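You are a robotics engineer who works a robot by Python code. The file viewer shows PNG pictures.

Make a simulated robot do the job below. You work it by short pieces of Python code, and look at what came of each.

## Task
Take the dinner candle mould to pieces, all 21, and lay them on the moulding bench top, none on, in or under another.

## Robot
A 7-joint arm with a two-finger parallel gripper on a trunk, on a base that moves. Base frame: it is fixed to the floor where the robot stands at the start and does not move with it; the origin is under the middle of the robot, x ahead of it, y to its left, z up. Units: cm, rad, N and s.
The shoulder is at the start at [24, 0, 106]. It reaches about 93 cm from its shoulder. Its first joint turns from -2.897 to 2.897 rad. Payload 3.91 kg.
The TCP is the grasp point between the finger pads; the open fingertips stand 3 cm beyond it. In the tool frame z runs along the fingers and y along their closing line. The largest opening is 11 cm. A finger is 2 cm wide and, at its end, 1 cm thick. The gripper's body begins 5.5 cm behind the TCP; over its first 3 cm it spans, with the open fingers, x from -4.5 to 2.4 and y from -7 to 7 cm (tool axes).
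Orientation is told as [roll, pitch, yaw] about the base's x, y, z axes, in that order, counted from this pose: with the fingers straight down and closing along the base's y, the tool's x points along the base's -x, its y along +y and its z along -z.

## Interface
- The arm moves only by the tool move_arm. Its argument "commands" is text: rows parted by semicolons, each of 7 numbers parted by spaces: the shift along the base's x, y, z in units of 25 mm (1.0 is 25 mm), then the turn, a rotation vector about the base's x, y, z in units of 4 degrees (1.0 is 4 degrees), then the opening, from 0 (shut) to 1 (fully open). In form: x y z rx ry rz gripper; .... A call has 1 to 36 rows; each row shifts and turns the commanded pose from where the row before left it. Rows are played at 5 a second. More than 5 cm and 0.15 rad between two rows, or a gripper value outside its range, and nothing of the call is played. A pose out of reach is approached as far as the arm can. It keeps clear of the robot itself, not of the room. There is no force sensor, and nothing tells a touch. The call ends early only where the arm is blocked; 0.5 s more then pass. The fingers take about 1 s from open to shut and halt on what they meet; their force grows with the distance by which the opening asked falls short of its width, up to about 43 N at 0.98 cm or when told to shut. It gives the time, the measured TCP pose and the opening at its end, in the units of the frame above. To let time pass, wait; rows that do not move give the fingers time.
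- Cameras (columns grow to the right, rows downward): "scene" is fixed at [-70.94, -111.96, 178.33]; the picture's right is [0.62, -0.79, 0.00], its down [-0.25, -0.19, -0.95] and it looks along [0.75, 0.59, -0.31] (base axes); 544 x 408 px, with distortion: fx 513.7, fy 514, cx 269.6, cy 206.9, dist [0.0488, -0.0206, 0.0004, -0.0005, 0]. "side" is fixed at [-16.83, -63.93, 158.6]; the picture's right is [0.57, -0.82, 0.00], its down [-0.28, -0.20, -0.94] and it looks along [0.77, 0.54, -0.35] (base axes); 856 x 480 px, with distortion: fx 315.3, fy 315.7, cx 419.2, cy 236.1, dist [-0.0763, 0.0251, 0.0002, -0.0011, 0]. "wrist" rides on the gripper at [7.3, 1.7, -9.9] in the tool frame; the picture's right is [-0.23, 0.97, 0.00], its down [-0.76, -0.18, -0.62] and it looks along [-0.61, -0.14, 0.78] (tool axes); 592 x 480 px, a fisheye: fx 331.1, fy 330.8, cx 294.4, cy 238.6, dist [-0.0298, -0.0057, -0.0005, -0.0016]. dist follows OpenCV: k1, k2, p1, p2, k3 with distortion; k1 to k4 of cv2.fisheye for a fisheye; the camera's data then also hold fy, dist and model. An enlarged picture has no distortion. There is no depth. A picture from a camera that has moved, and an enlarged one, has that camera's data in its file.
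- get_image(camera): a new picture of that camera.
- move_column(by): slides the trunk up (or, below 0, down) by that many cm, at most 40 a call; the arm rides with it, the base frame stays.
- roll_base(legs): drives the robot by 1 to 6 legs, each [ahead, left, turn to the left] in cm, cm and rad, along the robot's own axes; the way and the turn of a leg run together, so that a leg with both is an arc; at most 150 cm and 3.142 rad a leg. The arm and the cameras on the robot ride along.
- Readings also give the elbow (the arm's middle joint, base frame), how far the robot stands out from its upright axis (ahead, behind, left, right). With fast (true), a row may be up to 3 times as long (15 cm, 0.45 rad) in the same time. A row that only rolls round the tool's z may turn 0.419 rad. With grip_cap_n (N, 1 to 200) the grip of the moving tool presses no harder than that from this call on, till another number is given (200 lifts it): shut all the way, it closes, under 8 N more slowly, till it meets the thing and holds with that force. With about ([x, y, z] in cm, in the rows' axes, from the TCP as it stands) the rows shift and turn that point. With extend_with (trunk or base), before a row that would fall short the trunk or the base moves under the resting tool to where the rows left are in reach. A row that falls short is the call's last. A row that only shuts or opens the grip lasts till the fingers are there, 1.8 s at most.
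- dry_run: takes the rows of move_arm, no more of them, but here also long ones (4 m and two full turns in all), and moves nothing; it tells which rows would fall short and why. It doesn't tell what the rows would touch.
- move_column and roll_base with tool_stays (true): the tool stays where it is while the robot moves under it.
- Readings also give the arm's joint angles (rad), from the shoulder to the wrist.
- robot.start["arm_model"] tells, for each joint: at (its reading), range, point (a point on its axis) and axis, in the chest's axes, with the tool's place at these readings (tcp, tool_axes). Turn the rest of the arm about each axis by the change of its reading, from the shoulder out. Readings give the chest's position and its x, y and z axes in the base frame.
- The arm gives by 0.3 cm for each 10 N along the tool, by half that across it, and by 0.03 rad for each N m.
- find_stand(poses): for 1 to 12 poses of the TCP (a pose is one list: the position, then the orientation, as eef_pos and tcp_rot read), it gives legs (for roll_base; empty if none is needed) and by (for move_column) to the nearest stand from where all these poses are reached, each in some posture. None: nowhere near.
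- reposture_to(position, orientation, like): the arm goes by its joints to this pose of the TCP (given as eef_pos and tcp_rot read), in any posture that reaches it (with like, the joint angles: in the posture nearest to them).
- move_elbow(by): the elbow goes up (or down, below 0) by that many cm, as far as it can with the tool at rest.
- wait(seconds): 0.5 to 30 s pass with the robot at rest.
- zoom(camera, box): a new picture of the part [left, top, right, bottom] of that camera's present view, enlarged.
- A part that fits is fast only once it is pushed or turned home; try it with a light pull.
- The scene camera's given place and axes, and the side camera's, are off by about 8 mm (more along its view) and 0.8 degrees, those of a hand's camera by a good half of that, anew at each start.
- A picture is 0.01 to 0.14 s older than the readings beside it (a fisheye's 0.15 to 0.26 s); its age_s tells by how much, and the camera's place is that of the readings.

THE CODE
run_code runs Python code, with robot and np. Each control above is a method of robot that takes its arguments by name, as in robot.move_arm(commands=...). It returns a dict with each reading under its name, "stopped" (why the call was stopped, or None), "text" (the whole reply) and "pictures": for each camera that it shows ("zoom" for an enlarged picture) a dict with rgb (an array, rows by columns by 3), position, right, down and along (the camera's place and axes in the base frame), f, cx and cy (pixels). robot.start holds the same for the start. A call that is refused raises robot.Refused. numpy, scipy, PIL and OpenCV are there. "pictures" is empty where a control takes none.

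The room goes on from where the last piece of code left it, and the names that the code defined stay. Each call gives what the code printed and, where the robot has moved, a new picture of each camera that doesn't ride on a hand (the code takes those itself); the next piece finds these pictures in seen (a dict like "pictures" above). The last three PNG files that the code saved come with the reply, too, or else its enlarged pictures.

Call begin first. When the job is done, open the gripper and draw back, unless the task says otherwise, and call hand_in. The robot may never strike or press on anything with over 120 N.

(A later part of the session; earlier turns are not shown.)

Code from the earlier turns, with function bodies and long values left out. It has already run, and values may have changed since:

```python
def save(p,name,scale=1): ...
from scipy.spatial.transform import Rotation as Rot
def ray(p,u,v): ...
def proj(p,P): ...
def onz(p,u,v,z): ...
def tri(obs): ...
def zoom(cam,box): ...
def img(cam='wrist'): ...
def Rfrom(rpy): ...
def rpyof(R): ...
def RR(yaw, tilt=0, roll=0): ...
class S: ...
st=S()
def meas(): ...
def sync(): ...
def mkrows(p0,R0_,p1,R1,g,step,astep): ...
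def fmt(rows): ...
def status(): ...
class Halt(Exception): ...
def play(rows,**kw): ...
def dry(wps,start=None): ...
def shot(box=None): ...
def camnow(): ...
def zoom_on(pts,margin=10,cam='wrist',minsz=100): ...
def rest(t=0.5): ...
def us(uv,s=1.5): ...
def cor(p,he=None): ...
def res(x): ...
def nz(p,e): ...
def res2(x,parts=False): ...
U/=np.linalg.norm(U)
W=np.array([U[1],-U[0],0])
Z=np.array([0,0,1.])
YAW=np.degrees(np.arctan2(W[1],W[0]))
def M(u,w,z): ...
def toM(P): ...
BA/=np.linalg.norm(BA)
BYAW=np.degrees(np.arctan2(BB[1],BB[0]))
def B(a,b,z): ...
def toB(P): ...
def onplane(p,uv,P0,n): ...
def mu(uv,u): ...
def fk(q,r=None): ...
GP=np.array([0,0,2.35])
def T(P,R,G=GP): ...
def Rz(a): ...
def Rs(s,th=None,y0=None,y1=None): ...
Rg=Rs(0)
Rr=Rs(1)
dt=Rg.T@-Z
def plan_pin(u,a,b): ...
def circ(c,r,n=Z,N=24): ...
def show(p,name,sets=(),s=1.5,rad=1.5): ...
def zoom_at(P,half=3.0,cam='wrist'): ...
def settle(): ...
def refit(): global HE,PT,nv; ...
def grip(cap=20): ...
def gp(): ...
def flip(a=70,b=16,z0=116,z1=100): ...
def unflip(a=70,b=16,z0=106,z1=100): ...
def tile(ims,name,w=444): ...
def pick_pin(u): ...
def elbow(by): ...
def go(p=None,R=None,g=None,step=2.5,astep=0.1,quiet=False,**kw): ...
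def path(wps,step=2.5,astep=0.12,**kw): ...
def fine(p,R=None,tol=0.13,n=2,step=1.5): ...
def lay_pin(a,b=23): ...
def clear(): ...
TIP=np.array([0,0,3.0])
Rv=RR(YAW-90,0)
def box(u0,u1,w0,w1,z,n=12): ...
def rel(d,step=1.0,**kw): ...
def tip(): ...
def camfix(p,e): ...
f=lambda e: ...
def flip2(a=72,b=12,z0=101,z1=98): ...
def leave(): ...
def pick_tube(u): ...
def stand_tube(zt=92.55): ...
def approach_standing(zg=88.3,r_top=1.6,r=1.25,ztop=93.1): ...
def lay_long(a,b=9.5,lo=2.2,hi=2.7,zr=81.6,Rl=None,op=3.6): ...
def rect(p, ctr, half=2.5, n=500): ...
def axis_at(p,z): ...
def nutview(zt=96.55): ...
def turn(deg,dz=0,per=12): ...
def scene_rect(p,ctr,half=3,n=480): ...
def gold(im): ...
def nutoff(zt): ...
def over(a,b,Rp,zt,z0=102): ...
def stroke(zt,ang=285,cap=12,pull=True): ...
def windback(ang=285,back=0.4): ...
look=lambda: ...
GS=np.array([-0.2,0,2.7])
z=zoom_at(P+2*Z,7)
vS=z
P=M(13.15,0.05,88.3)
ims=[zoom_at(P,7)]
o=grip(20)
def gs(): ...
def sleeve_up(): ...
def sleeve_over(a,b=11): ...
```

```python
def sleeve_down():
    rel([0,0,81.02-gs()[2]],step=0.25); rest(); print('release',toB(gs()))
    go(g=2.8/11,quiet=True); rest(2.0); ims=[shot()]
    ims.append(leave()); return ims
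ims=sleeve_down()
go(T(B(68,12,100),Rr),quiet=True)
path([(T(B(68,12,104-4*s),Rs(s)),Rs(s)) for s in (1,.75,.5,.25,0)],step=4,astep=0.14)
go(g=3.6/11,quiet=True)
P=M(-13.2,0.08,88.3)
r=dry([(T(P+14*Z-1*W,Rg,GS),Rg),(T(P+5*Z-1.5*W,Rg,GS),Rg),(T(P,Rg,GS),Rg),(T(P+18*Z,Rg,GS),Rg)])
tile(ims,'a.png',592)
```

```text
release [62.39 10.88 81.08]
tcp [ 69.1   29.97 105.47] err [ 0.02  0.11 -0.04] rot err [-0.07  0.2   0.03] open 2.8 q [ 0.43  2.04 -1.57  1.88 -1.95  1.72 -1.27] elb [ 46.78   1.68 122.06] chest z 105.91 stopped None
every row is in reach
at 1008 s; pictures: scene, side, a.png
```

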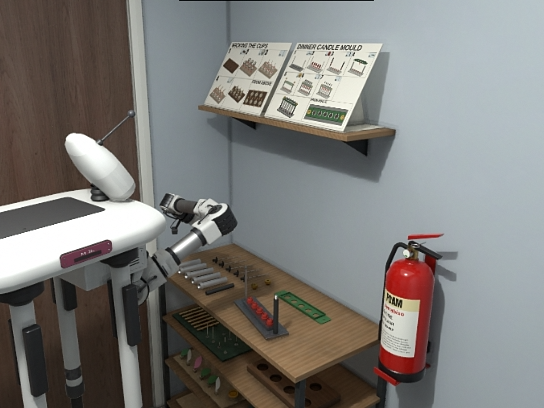

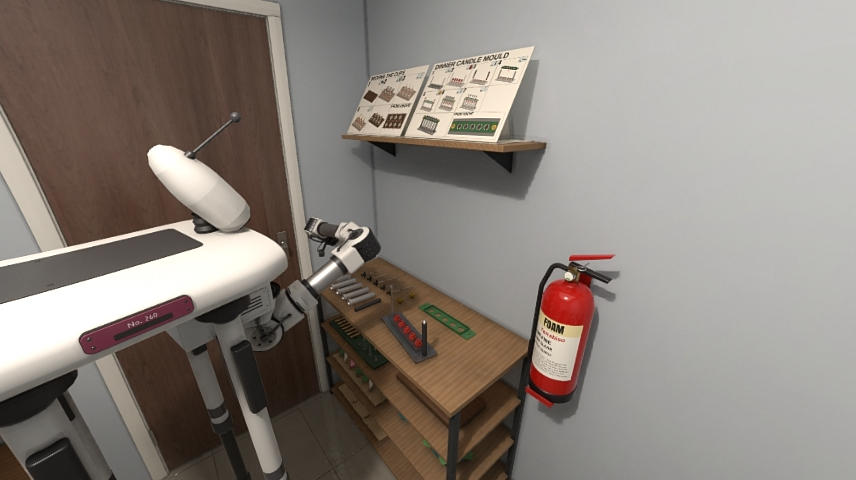

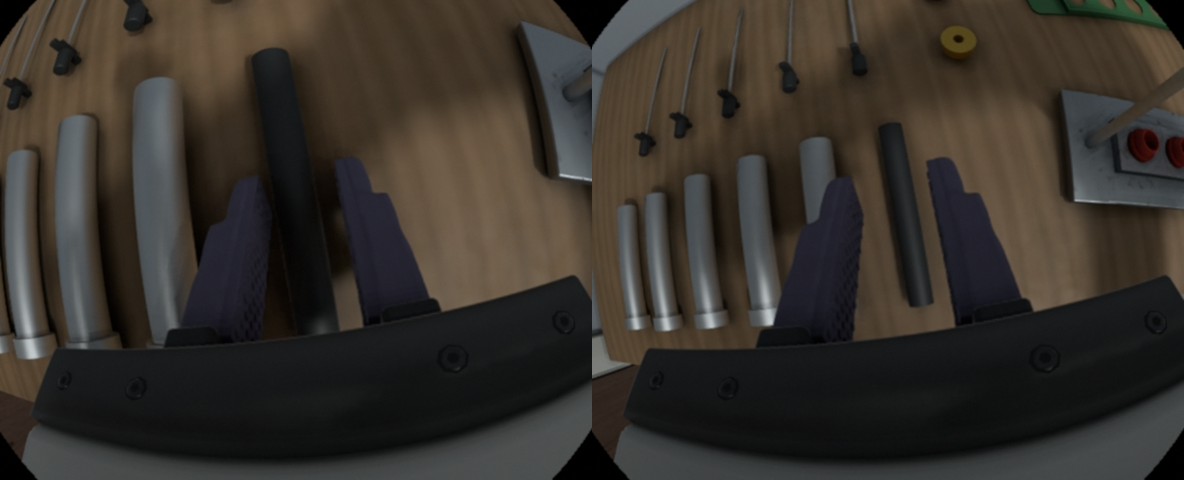

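```python
path([(T(P+15*Z-1*W,Rg,GS),Rg),(T(P+5*Z-1.5*W,Rg,GS),Rg)],step=3)
fine(T(P+1*Z-1.0*W,Rg,GS),step=1); status()
z=zoom_at(P,7); show(z,'b.png',[(circ(M(-13.2,0.08,h),0.9),'red') for h in (92,88.3,81.3)])
```

```text
tcp [ 52.75 -13.09  94.85] err [ 0.01  0.08 -0.03] rot err [-0.12 -0.09  0.06] open 3.65 q [ 1.93  1.55 -1.46  2.51 -2.27  1.23 -2.  ] elb [  6.74 -22.69 104.8 ] chest z 105.04 stopped None
fine err [ 0.01  0.   -0.02] [-0.14  0.05  0.03]
tcp [ 53.2  -13.39  90.86] err [ 0.01  0.   -0.02] rot err [-0.14  0.05  0.03] open 3.65 q [ 1.92  1.5  -1.58  2.49 -2.4   1.2  -1.99] elb [  6.95 -22.91 102.06] chest z 105.04 stopped None
at 1016 s; pictures: scene, side, b.png
```

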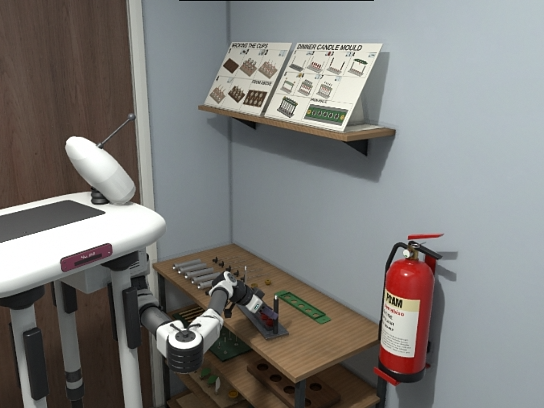

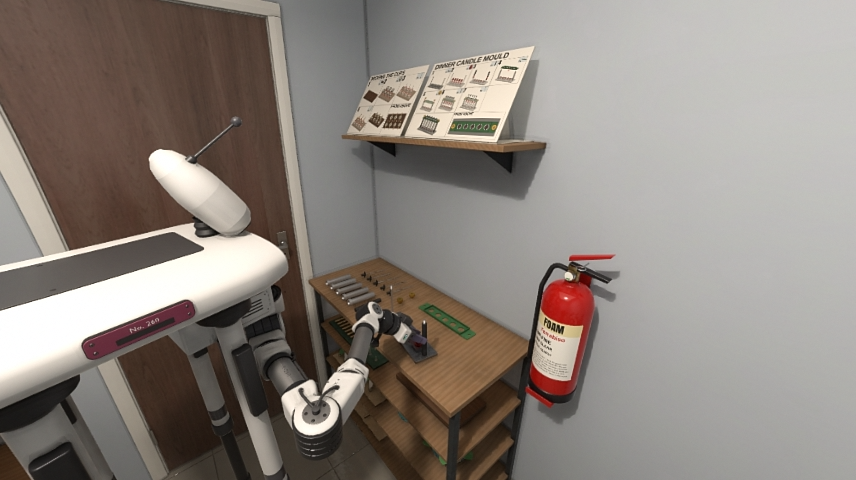

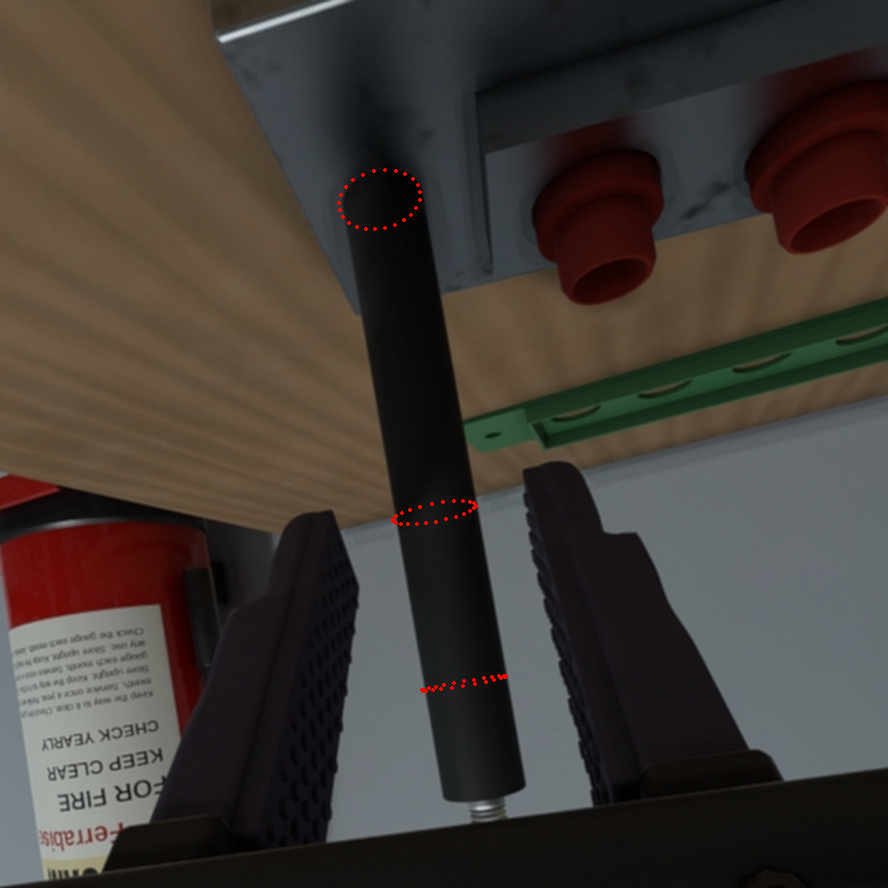

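```python
vS2=z
fine(T(P+0.03*U,Rg,GS),step=0.5,tol=0.1)
o=grip(20); ims=[zoom_at(P,7)]
if not 1.5<o<1.95: raise Halt('grip')
rel([0,0,2],step=0.4); rest(); status(); ims.append(zoom_at(P,7))
if abs(meas()[0][2]-st.p[2])>0.5: raise Halt('stuck')
ims.append(sleeve_up()); tile(ims,'a.png',544)
```

```text
fine err [-0.06 -0.12 -0.06] [ 0.16 -0.35 -0.07]
opening 1.7
tcp [ 54.06 -13.89  91.95] err [-0.05 -0.09  0.07] rot err [ 0.21 -0.32 -0.14] open 1.7 q [ 1.91  1.51 -1.55  2.47 -2.37  1.19 -1.99] elb [  7.4  -23.14 103.21] chest z 105.04 stopped None
tcp [ 54.14 -13.93 107.18] err [ 0.03 -0.13 -0.2 ] rot err [ 0.25 -0.33  0.07] open 0.0 q [ 1.89  1.74 -1.13  2.35 -1.88  1.27 -2.09] elb [  8.37 -22.49 112.49] chest z 105.04 stopped None
Traceback (most recent call last):
  File "code75", line 8, in <module>
    ims.append(sleeve_up()); tile(ims,'a.png',544)
               ~~~~~~~~~^^
  File "code71", line 7, in sleeve_up
    if not 1.5<st.r['opening']<1.95: raise Halt('lost')
                                     ^^^^^^^^^^^^^^^^^^
Halt: lost
at 1029 s; pictures: scene, side, b.png
```

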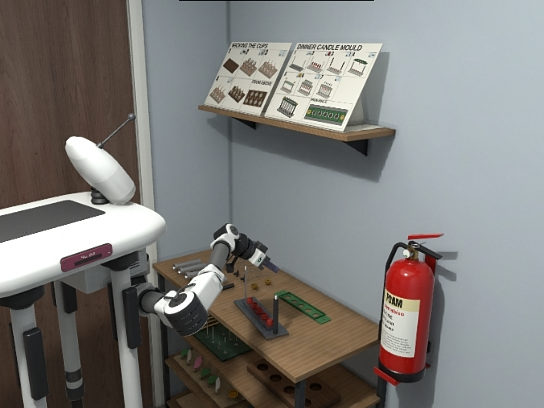

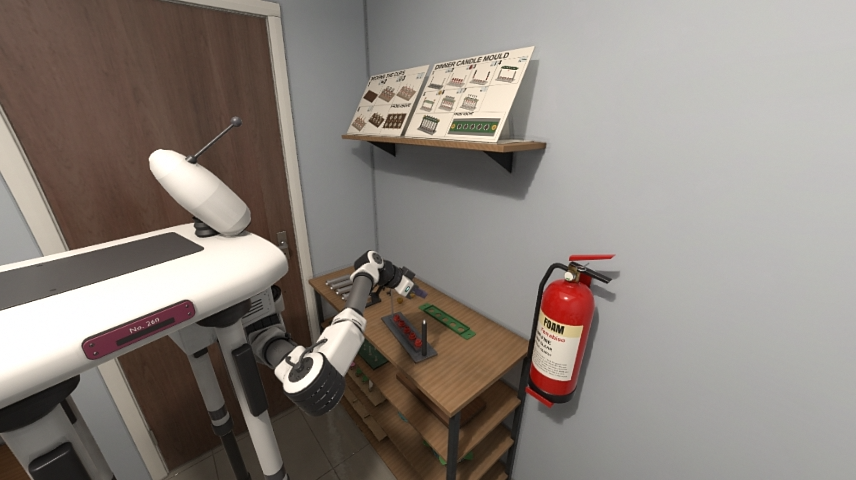

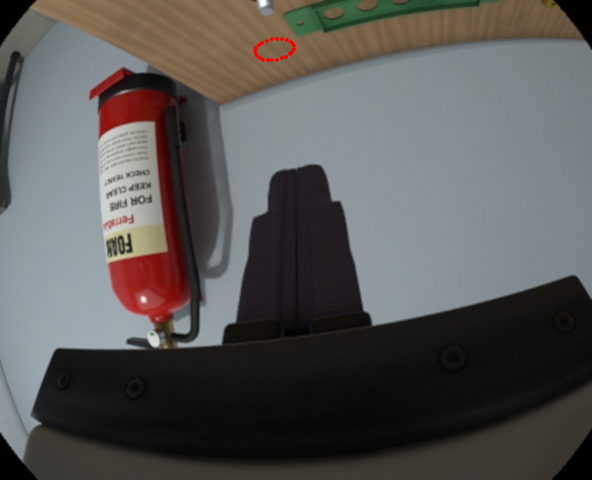

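```python
tile(ims,'a.png',592); save(zoom_at(M(0,0,88),18,'scene'),'b.png',1.5)
```

```text
at 1029 s; pictures: a.png, b.png
```

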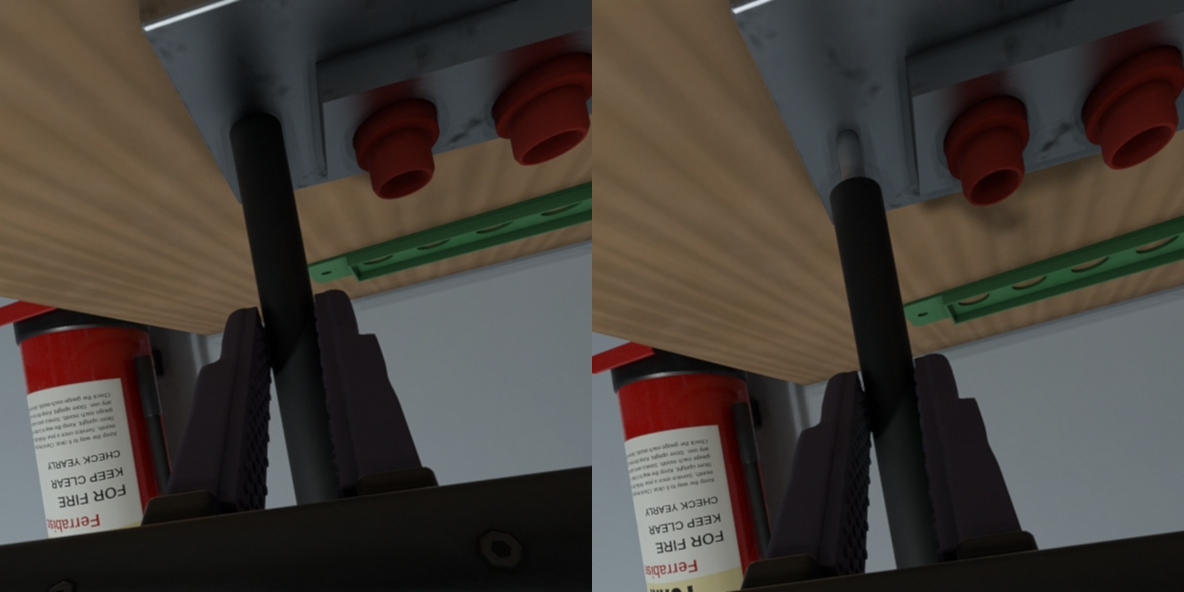

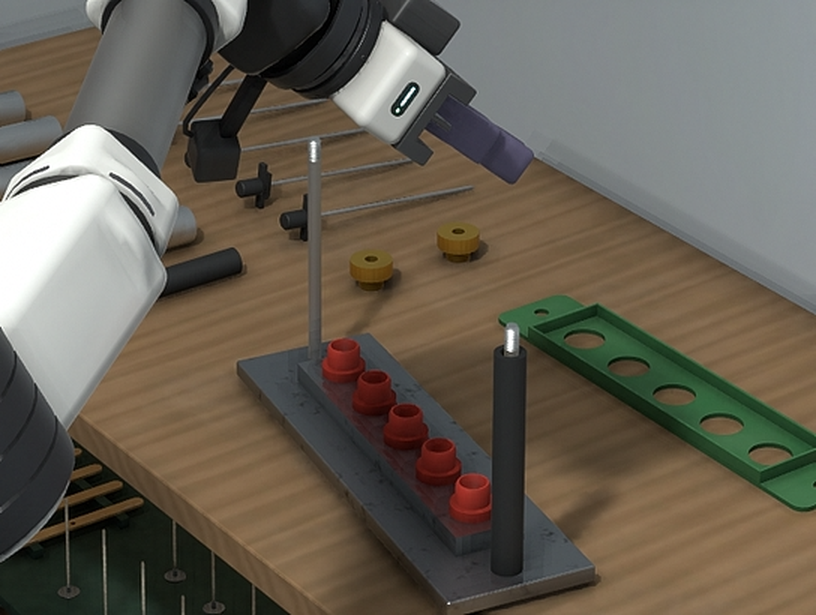

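```python
go(g=3.6/11,quiet=True); rest()
P=M(-13.17,0.15,88.3); GS=GP.copy()
go(T(P+5*Z-1.0*W,Rg,GS),quiet=True); go(T(P+0.5*Z,Rg,GS),step=1,quiet=True); fine(T(P,Rg,GS),step=0.5,tol=0.1)
z=zoom_at(P,7); show(z,'b.png',[(circ(M(-13.17,0.15,h),0.9),'red') for h in (92,88.3,81.3)],s=1)
o=grip(25); ims=[shot()]
if not 1.5<o<1.95: raise Halt('grip')
for i in range(2):
    rel([0,0,3],step=0.3); rest(); print(toM(gs()),st.r['opening']); ims.append(shot())
    if not 1.5<st.r['opening']<1.95: break
tile(ims,'a.png',592)
```

```text
fine err [ 0.02  0.03 -0.  ] [-0.13 -0.02  0.08]
opening 1.57
[-13.34   0.35  91.35] 1.57
[-13.2    0.25  94.36] 1.57
at 1042 s; pictures: scene, side, b.png, a.png
```

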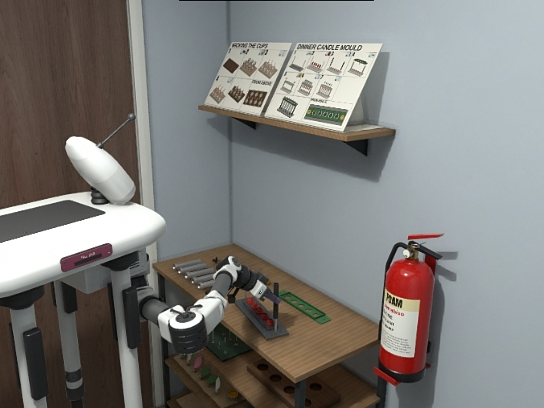

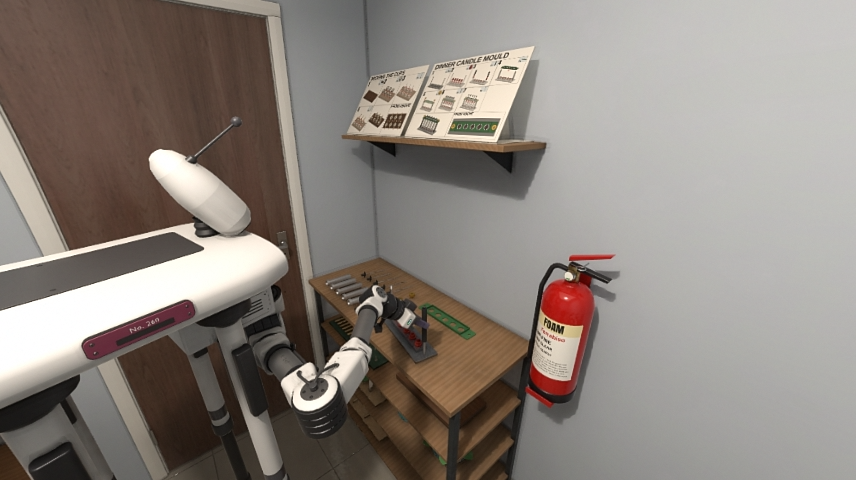

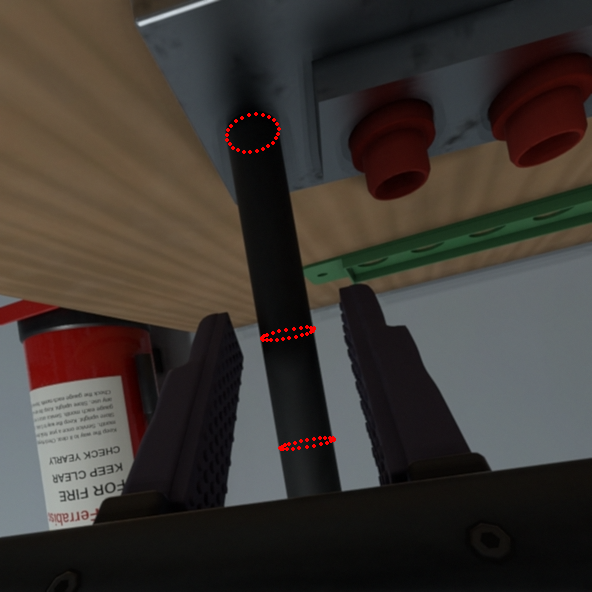

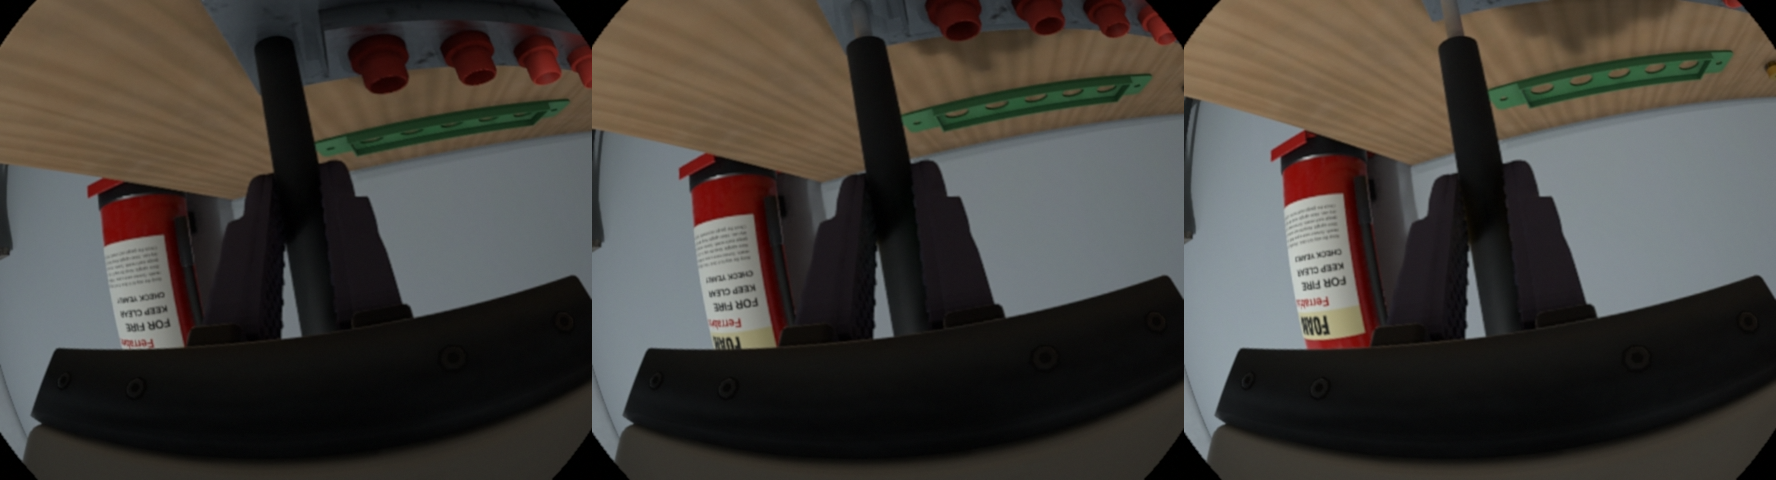

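```python
ims=[]
for i in range(4):
    rel([0,0,3],step=0.3); rest(); print(toM(gs()),st.r['opening']); ims.append(shot())
    if not 1.45<st.r['opening']<1.95: break
tile(ims,'a.png',500); save(zoom_at(M(-13,0,98),14,'scene'),'b.png',1.5)
```

```text
[-13.21   0.27  97.36] 1.57
[-13.18   0.09 100.31] 1.57
[-13.17   0.18 103.35] 1.57
[-13.23   0.15 106.34] 1.57
at 1054 s; pictures: scene, side, a.png, b.png
```

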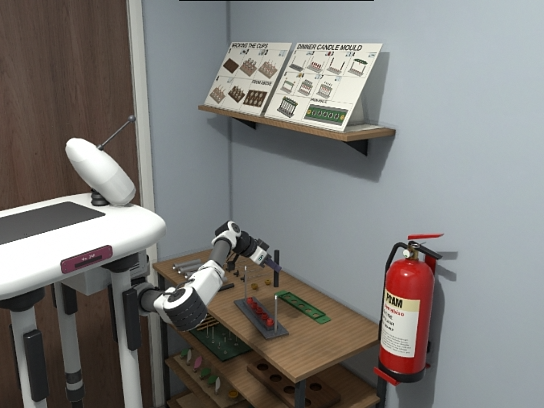

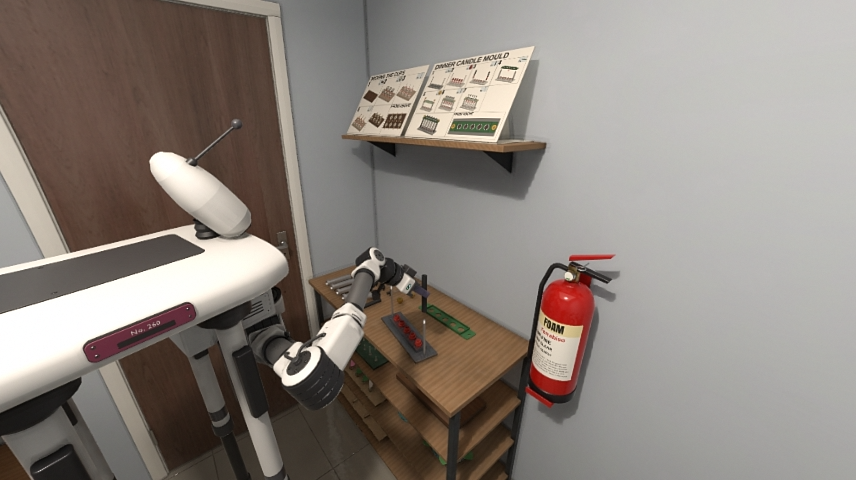

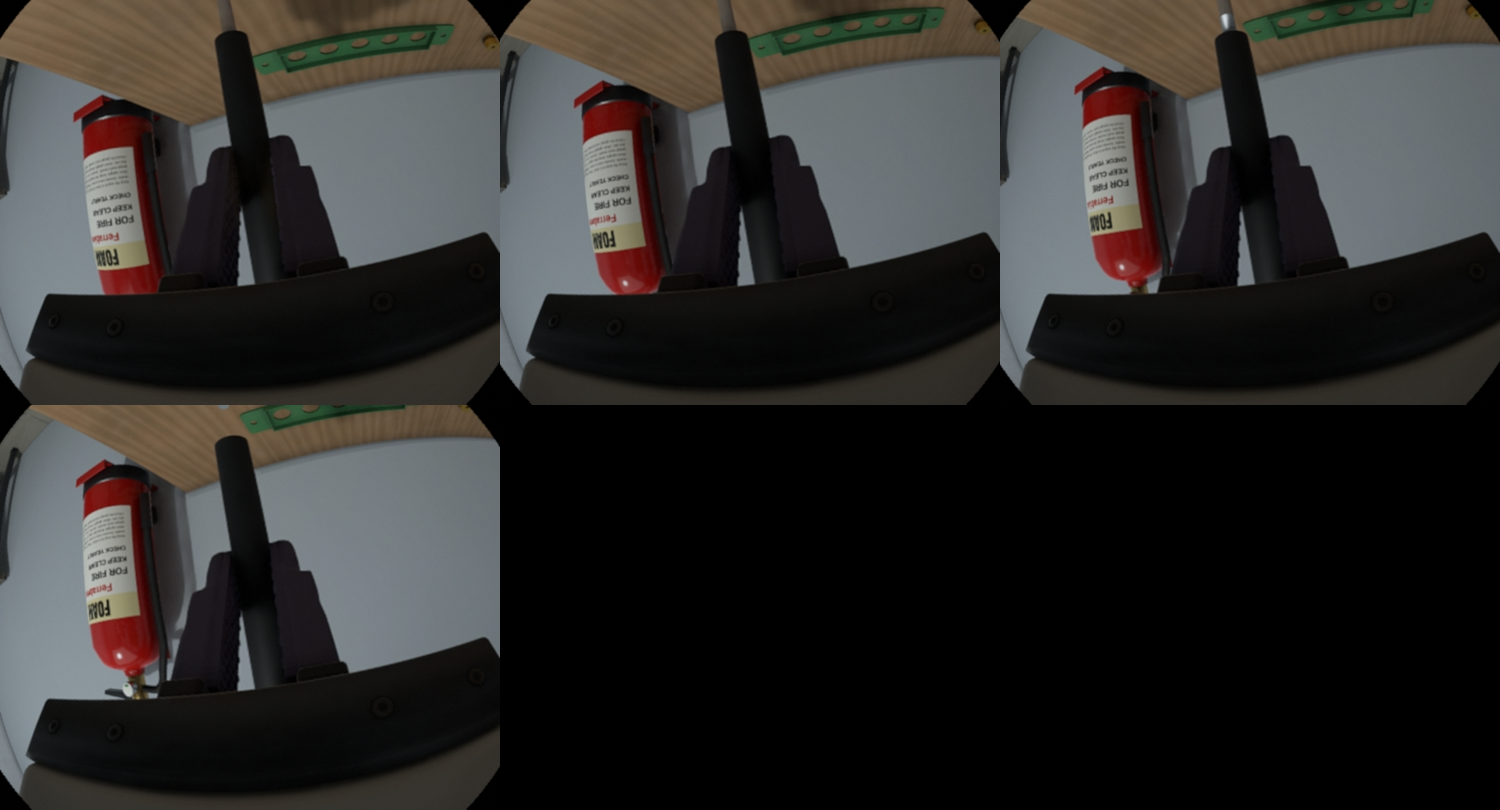

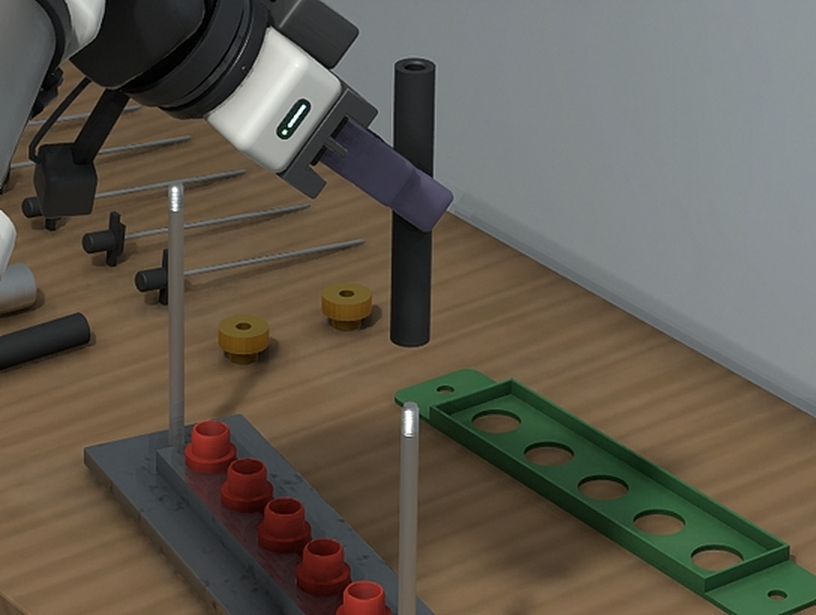

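```python
Rr4=Rot.from_rotvec(BA*np.radians(2.0)).as_matrix()@Rr
rel([0,0,1.5])
path([(T(B(70,12,107),Rg,GS),Rg)]); flip2(70,12,104,98)
path([(T(B(60,11,94),Rr4,GS),Rr4)])
if st.r['elbow'][2]<118: elbow(120-st.r['elbow'][2])
go(T(B(57,11,87),Rr4,GS),quiet=True); print(clear())
if clear().min()<4: raise Halt('near')
fine(T(B(57,11,82.4),Rr4,GS),n=1,step=1); print(clear(),toB(gs()))
c=shot(); d=meas()[1]@dt
show(c,'c.png',[(circ(gs()+7.0*d,.9,d),'red'),(circ(gs()-6.05*d,.9,d),'red')])
save(zoom_at(B(57,11,82),12,'scene'),'a.png',1.5)
```

```text
tcp [ 69.42  31.82 108.56] err [-0.18  0.03  0.05] rot err [ 0.07 -0.37  0.3 ] open 1.57 q [ 0.38  2.02 -1.5   1.81 -1.96  1.78 -1.33] elb [ 47.27   3.41 121.79] chest z 105.92 stopped None
tcp [69.89 31.32 99.95] err [ 0.12 -0.08  0.15] rot err [ 0.2  -0.11 -0.01] open 1.57 q [ 0.45  1.69 -1.41  1.89 -2.11  1.75  1.62] elb [ 49.74  -0.34 111.02] chest z 106.16 stopped None
tcp [66.18 21.91 95.63] err [-0.06 -0.09 -0.22] rot err [0.02 0.25 0.23] open 1.57 q [ 0.74  1.62 -1.44  2.14 -2.12  1.7   1.6 ] elb [ 45.07  -9.81 108.55] chest z 106.16 stopped None
elbow [42.86, -8.05, 119.63] None tcp shift [-0.02 -0.11 -0.17]
[14.86 12.86 11.73 12.56  6.88]
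fine err [-0.01 -0.16 -0.01] [0.03 0.12 0.15]
[11.98  9.98  8.27  9.44  6.08] [56.84 11.03 82.38]
at 1072 s; pictures: scene, side, c.png, a.png
```

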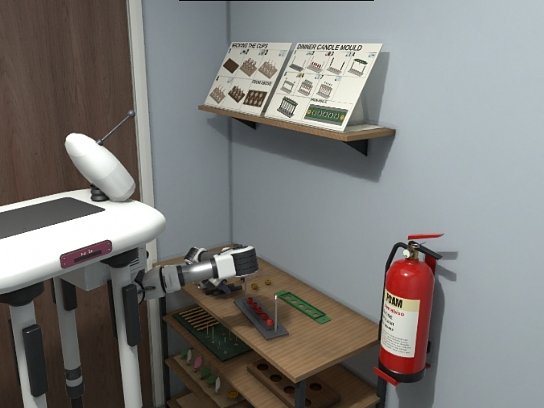

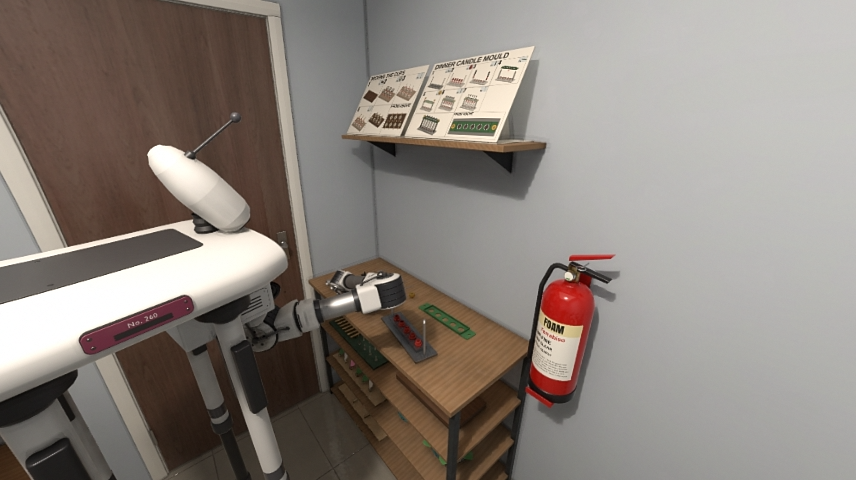

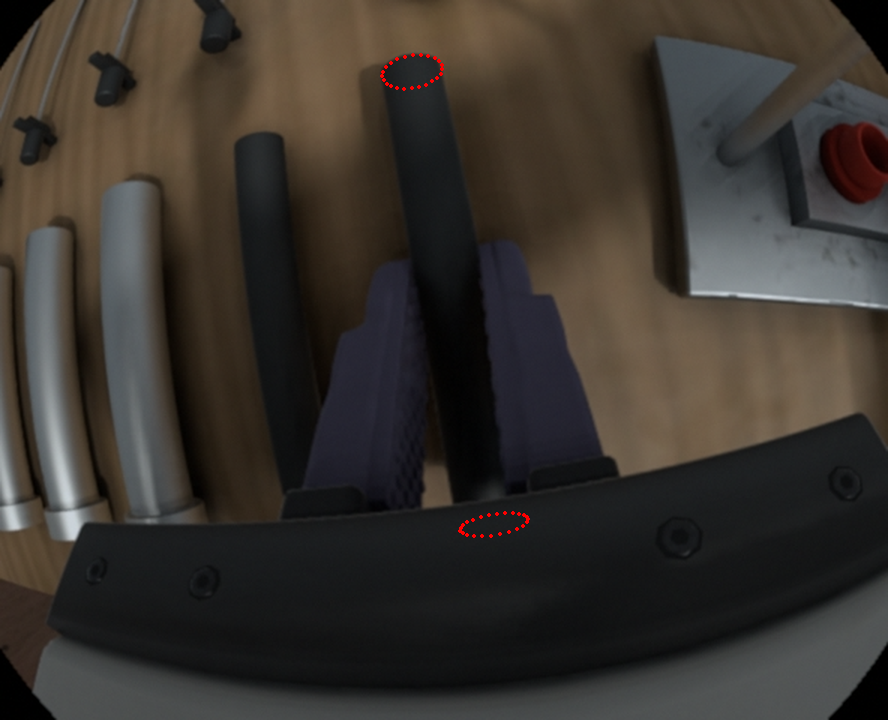

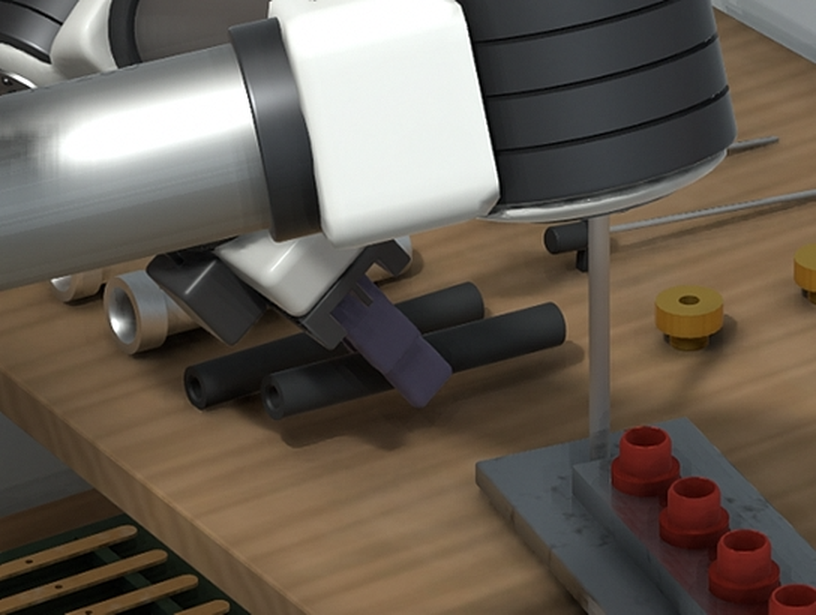

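```python
rel([0,0,81.28-gs()[2]],step=0.25); rest(); print('release',toB(gs()))
go(g=2.7/11,quiet=True); rest(2.0); ims=[shot()]
ims.append(leave()); tile(ims,'a.png',592)
for p,l in [(vS,[('top c',(186,298)),('top L',(145,303)),('top R',(226,291)),('flange top L',(111,240)),('flange top R',(233,232)),('flange bot L',(107,214))]),(vS2,[('top c',(612,280)),('top L',(566,293)),('top R',(655,263)),('flange top L',(537,240)),('flange top R',(662,205)),('flange bot L',(533,215))])]:
    for n,uv in l: print(n,toM(onplane(cor(p),us(uv),M(0,0.08,0),W)))
```

```text
release [56.97 11.01 81.3 ]
top c [ 8.77  0.08 84.29]
top L [ 7.83  0.08 84.15]
top R [ 9.69  0.08 84.37]
flange top L [ 7.29  0.08 82.57]
flange top R [10.06  0.08 83.16]
flange bot L [ 7.3   0.08 81.97]
top c [-8.72  0.08 84.26]
top L [-9.67  0.08 84.29]
top R [-7.83  0.08 84.13]
flange top L [-10.06   0.08  83.03]
flange top R [-7.48  0.08 82.98]
flange bot L [-10.05   0.08  82.48]
at 1080 s; pictures: scene, side, a.png
```

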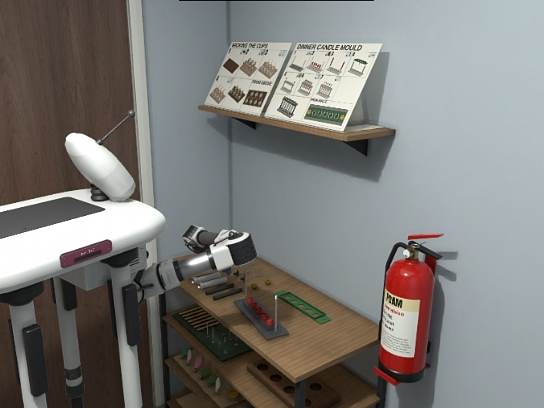

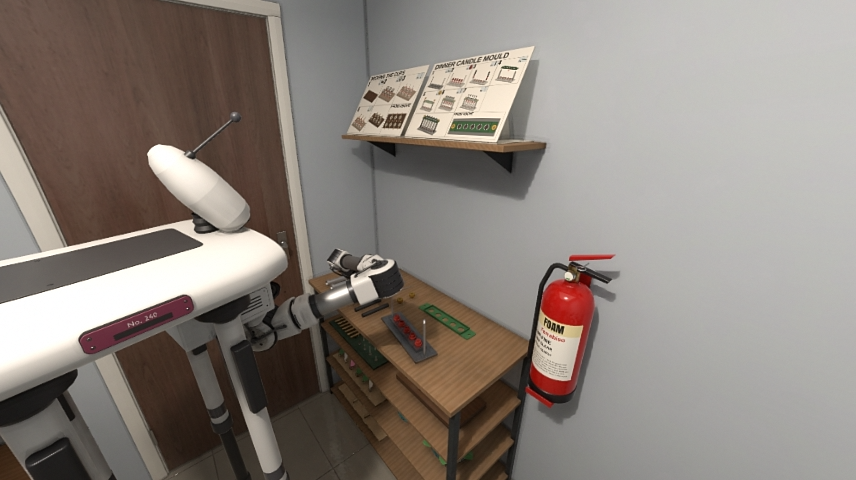

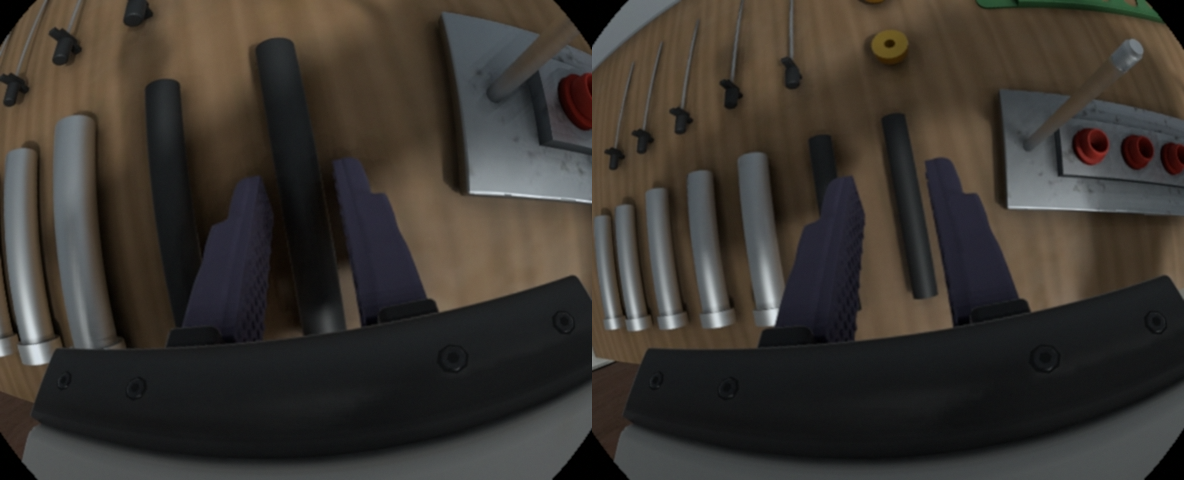

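```python
RODS=[M(-13.2,0.1,0),M(13.2,0.05,0)]
def rod_d(pts):
    pts=np.atleast_2d(pts); out=[]
    for r in RODS:
        d=np.c_[pts[:,:2]-r[:2],np.maximum(pts[:,2]-96.3,0)]; out.append(np.linalg.norm(d,axis=1)-0.35)
    return np.min(out,0)
def clear():
    P=fk(st.r['joint angles'])[0]; out=[]
    for i,j,rad in [(2,3,6),(3,3,8),(3,4,6.5),(4,5,5),(5,6,6)]:
        out.append(rod_d([P[i]+(P[j]-P[i])*t for t in np.linspace(0,1,12)]).min()-rad)
    return np.array(out)
def boxpts(x,y,z): return np.array(np.meshgrid(*[np.linspace(*r,max(3,int(r[1]-r[0])*2+1)) for r in(x,y,z)])).reshape(3,-1).T
HAND=np.r_[boxpts((-2.5,2.5),(-7.2,7.2),(-11,-5.5)),boxpts((-5,-2),(-2.5,2.5),(-11,-5.5)),boxpts((2,9.5),(-0.8,4.2),(-14,-7.5)),boxpts((-4,4),(-4,4),(-17,-11)),boxpts((-1,1),(-3.2,3.2),(-5.5,3))]
def handclear(p,R): return rod_d(p+HAND@R.T).min()
PL={5:(8.8,RR(YAW-270,22),83.45),4:(4.4,RR(YAW-270,0),83.2),3:(0,Rv,83.2),2:(-4.4,Rv,83.2),1:(-8.8,RR(YAW-90,22),83.45)}
for n,(u,R,zt) in PL.items():
    print(n,[round(handclear(T(M(u,0.08,zt+h),R,TIP),R),1) for h in (0,3,6,10,15)])
Rd=RR(BYAW-270,0); Rd22=RR(BYAW-270,22)
SP={5:(6.5,21),4:(12.5,21),3:(6.5,14),2:(12.5,14),1:(6.5,7)}
for n,(a,b) in SP.items():
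    R=Rd22 if n in(1,5) else Rd; print(n,round(handclear(T(B(a,b,82),R,TIP),R),1))
for n in (5,4):
    u,R,zt=PL[n]; a,b=SP[n]; R2=Rd22 if n in(1,5) else Rd
    dry([(T(B(58,12,101),RR(BYAW-190,0),TIP),RR(BYAW-190,0)),(T(M(u,0,100),R,TIP),R),(T(M(u,0,zt),R,TIP),R),(T(M(u,0,101),R,TIP),R),(T(B(9,14,101),R2,TIP),R2),(T(B(a,b,90),R2,TIP),R2),(T(B(a,b,82),R2,TIP),R2)])
```

```text
5 [np.float64(2.6), np.float64(2.6), np.float64(3.1), np.float64(3.1), np.float64(3.9)]
4 [np.float64(3.5), np.float64(3.5), np.float64(3.7), np.float64(6.3), np.float64(7.7)]
3 [np.float64(3.4), np.float64(3.4), np.float64(4.7), np.float64(7.9), np.float64(12.0)]
2 [np.float64(3.5), np.float64(3.5), np.float64(3.7), np.float64(6.3), np.float64(7.7)]
1 [np.float64(2.6), np.float64(2.6), np.float64(3.1), np.float64(3.1), np.float64(3.9)]
5 16.2
4 7.8
3 10.2
2 4.5
1 13.5
every row is in reach
every row is in reach
at 1080 s; pictures: scene, side
```

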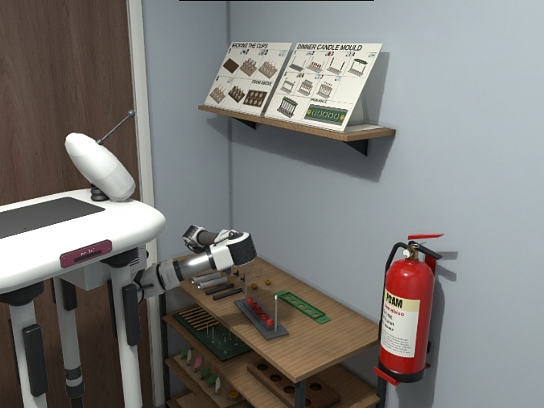

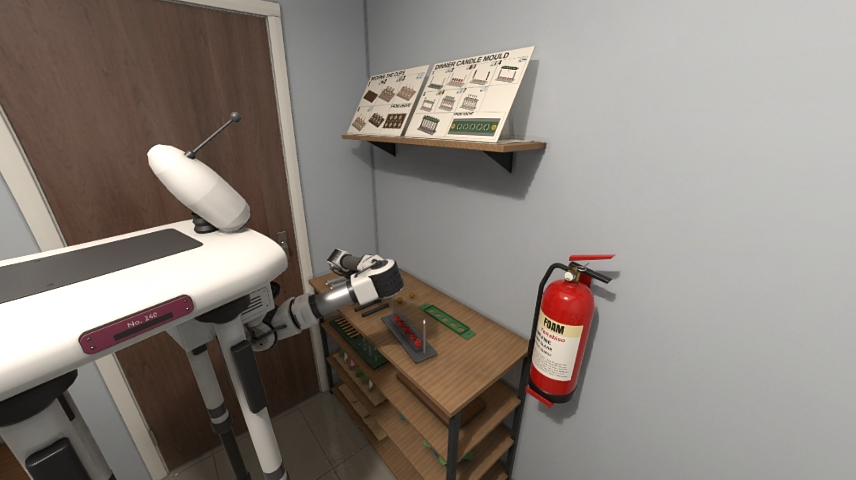

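```python
def plug_approach(n):
    u,R,zt=PL[n]; k=M(u,0.08,zt)
    go(T(M(u,0.08,100),R,TIP),R,g=3.6/11,quiet=True)
    if st.r['elbow'][2]<116: elbow(120-st.r['elbow'][2])
    go(T(M(u,0.08,92),R,TIP),quiet=True); print(clear(),handclear(*meas()))
    if clear().min()<4: raise Halt('near')
    fine(T(k+1.8*Z,R,TIP),n=1); print(clear(),handclear(*meas()))
    z=zoom_at(M(u,0,84),4); show(z,'b.png',[(circ(M(u,0.08,84.27),.92),'yellow'),(circ(M(u,0.08,83.05),1.3),'cyan')])
    return z
go(st.p+8*Z,quiet=True)
go(T(B(58,12,102),RR(BYAW-190,0),TIP),RR(BYAW-190,0))
z=plug_approach(4); status()
```

```text
tcp [ 68.15  19.54 105.09] err [0.07 0.11 0.09] rot err [ 0.08 -0.1   0.01] open 2.71 q [ 0.68  1.87 -1.35  1.55 -1.27  1.78  1.38] elb [ 44.84  -6.96 117.19] chest z 105.94 stopped None
[23.73 21.73 16.19 15.78  8.84] 5.297477352885979
fine err [-0.01 -0.07  0.  ] [-0.07 -0.15  0.16]
[21.38 19.38 11.99  9.76  3.92] 3.5156869316422426
tcp [63.73  0.99 88.  ] err [-0.01 -0.07  0.  ] rot err [-0.07 -0.15  0.16] open 3.56 q [ 1.15  1.75 -1.64  1.85 -1.42  1.45  2.7 ] elb [ 33.58 -18.88 112.17] chest z 105.9 stopped None
at 1091 s; pictures: scene, side, b.png
```

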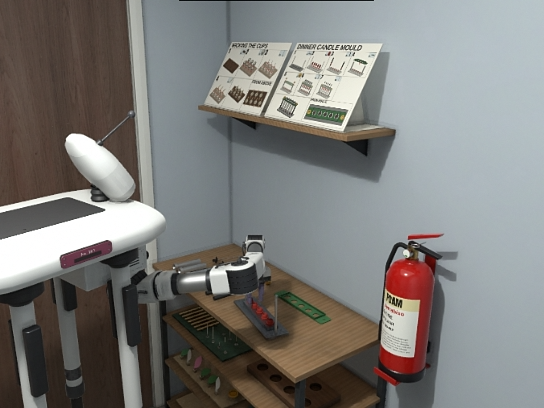

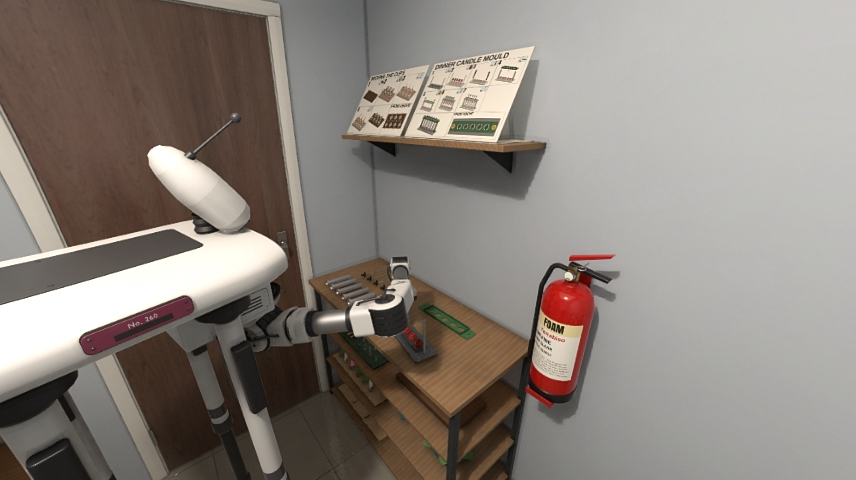

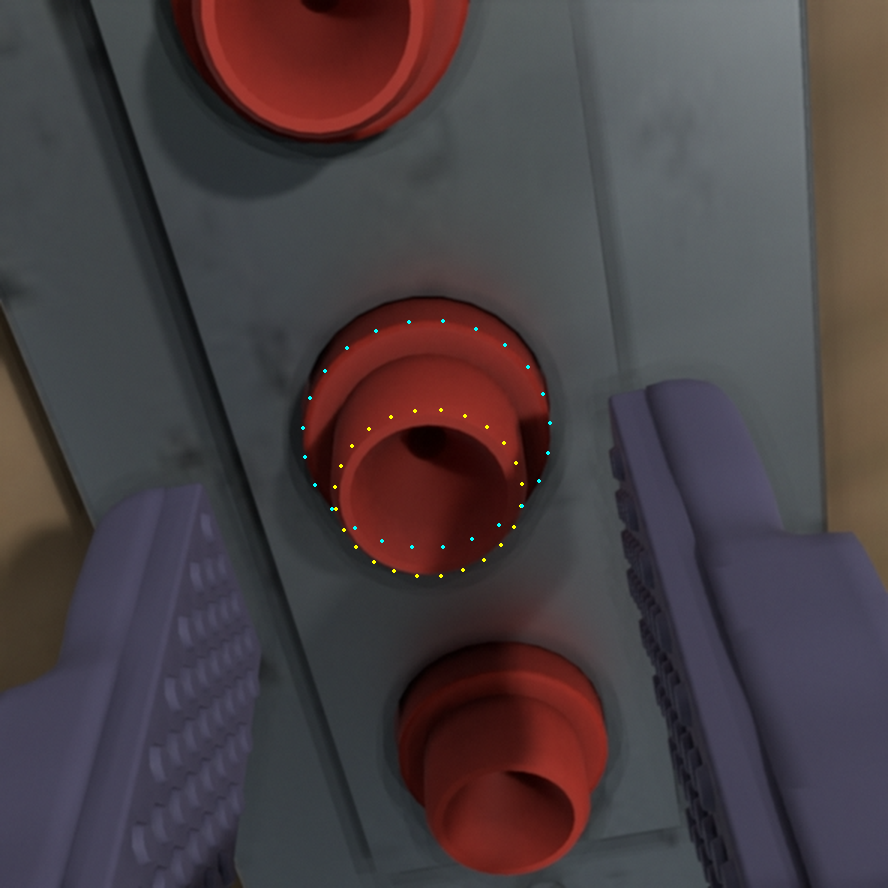

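```python
def plug_pull(n):
    u,R,zt=PL[n]; k=M(u,0.08,zt+0.03)
    go(T(k+0.5*Z,R,TIP),step=0.5,quiet=True); rest(); fine(T(k,R,TIP),step=0.4,n=1)
    o=grip(15); ims=[zoom_at(M(u,0,84),4)]; st.gz=tip()[2]
    if not 1.55<o<2.0: tile(ims,'a.png'); raise Halt('grip')
    p0=meas()[0]; rel([0,0,0.6],step=0.15); rest(); d=meas()[0]-p0; print('pull',d,st.r['opening']); ims.append(zoom_at(M(u,0,84),4))
    if d[2]<0.3: tile(ims,'a.png'); raise Halt('stuck')
    rel([0,0,2.9],step=0.3); rest(); print(toM(tip()),st.r['opening'])
    ims.append(zoom_at(M(u,0,85),4)); return ims
ims=plug_pull(4); tile(ims,'a.png',500)
zp=zoom_at(M(4.4,0,85),5,'scene'); save(zp,'b.png',2)
```

```text
fine err [-0.05  0.07  0.12] [-0.13 -0.13  0.28]
opening 1.87
pull [0.   0.05 0.44] 1.87
[ 4.43  0.09 86.77] 1.87
at 1101 s; pictures: scene, side, a.png, b.png
```

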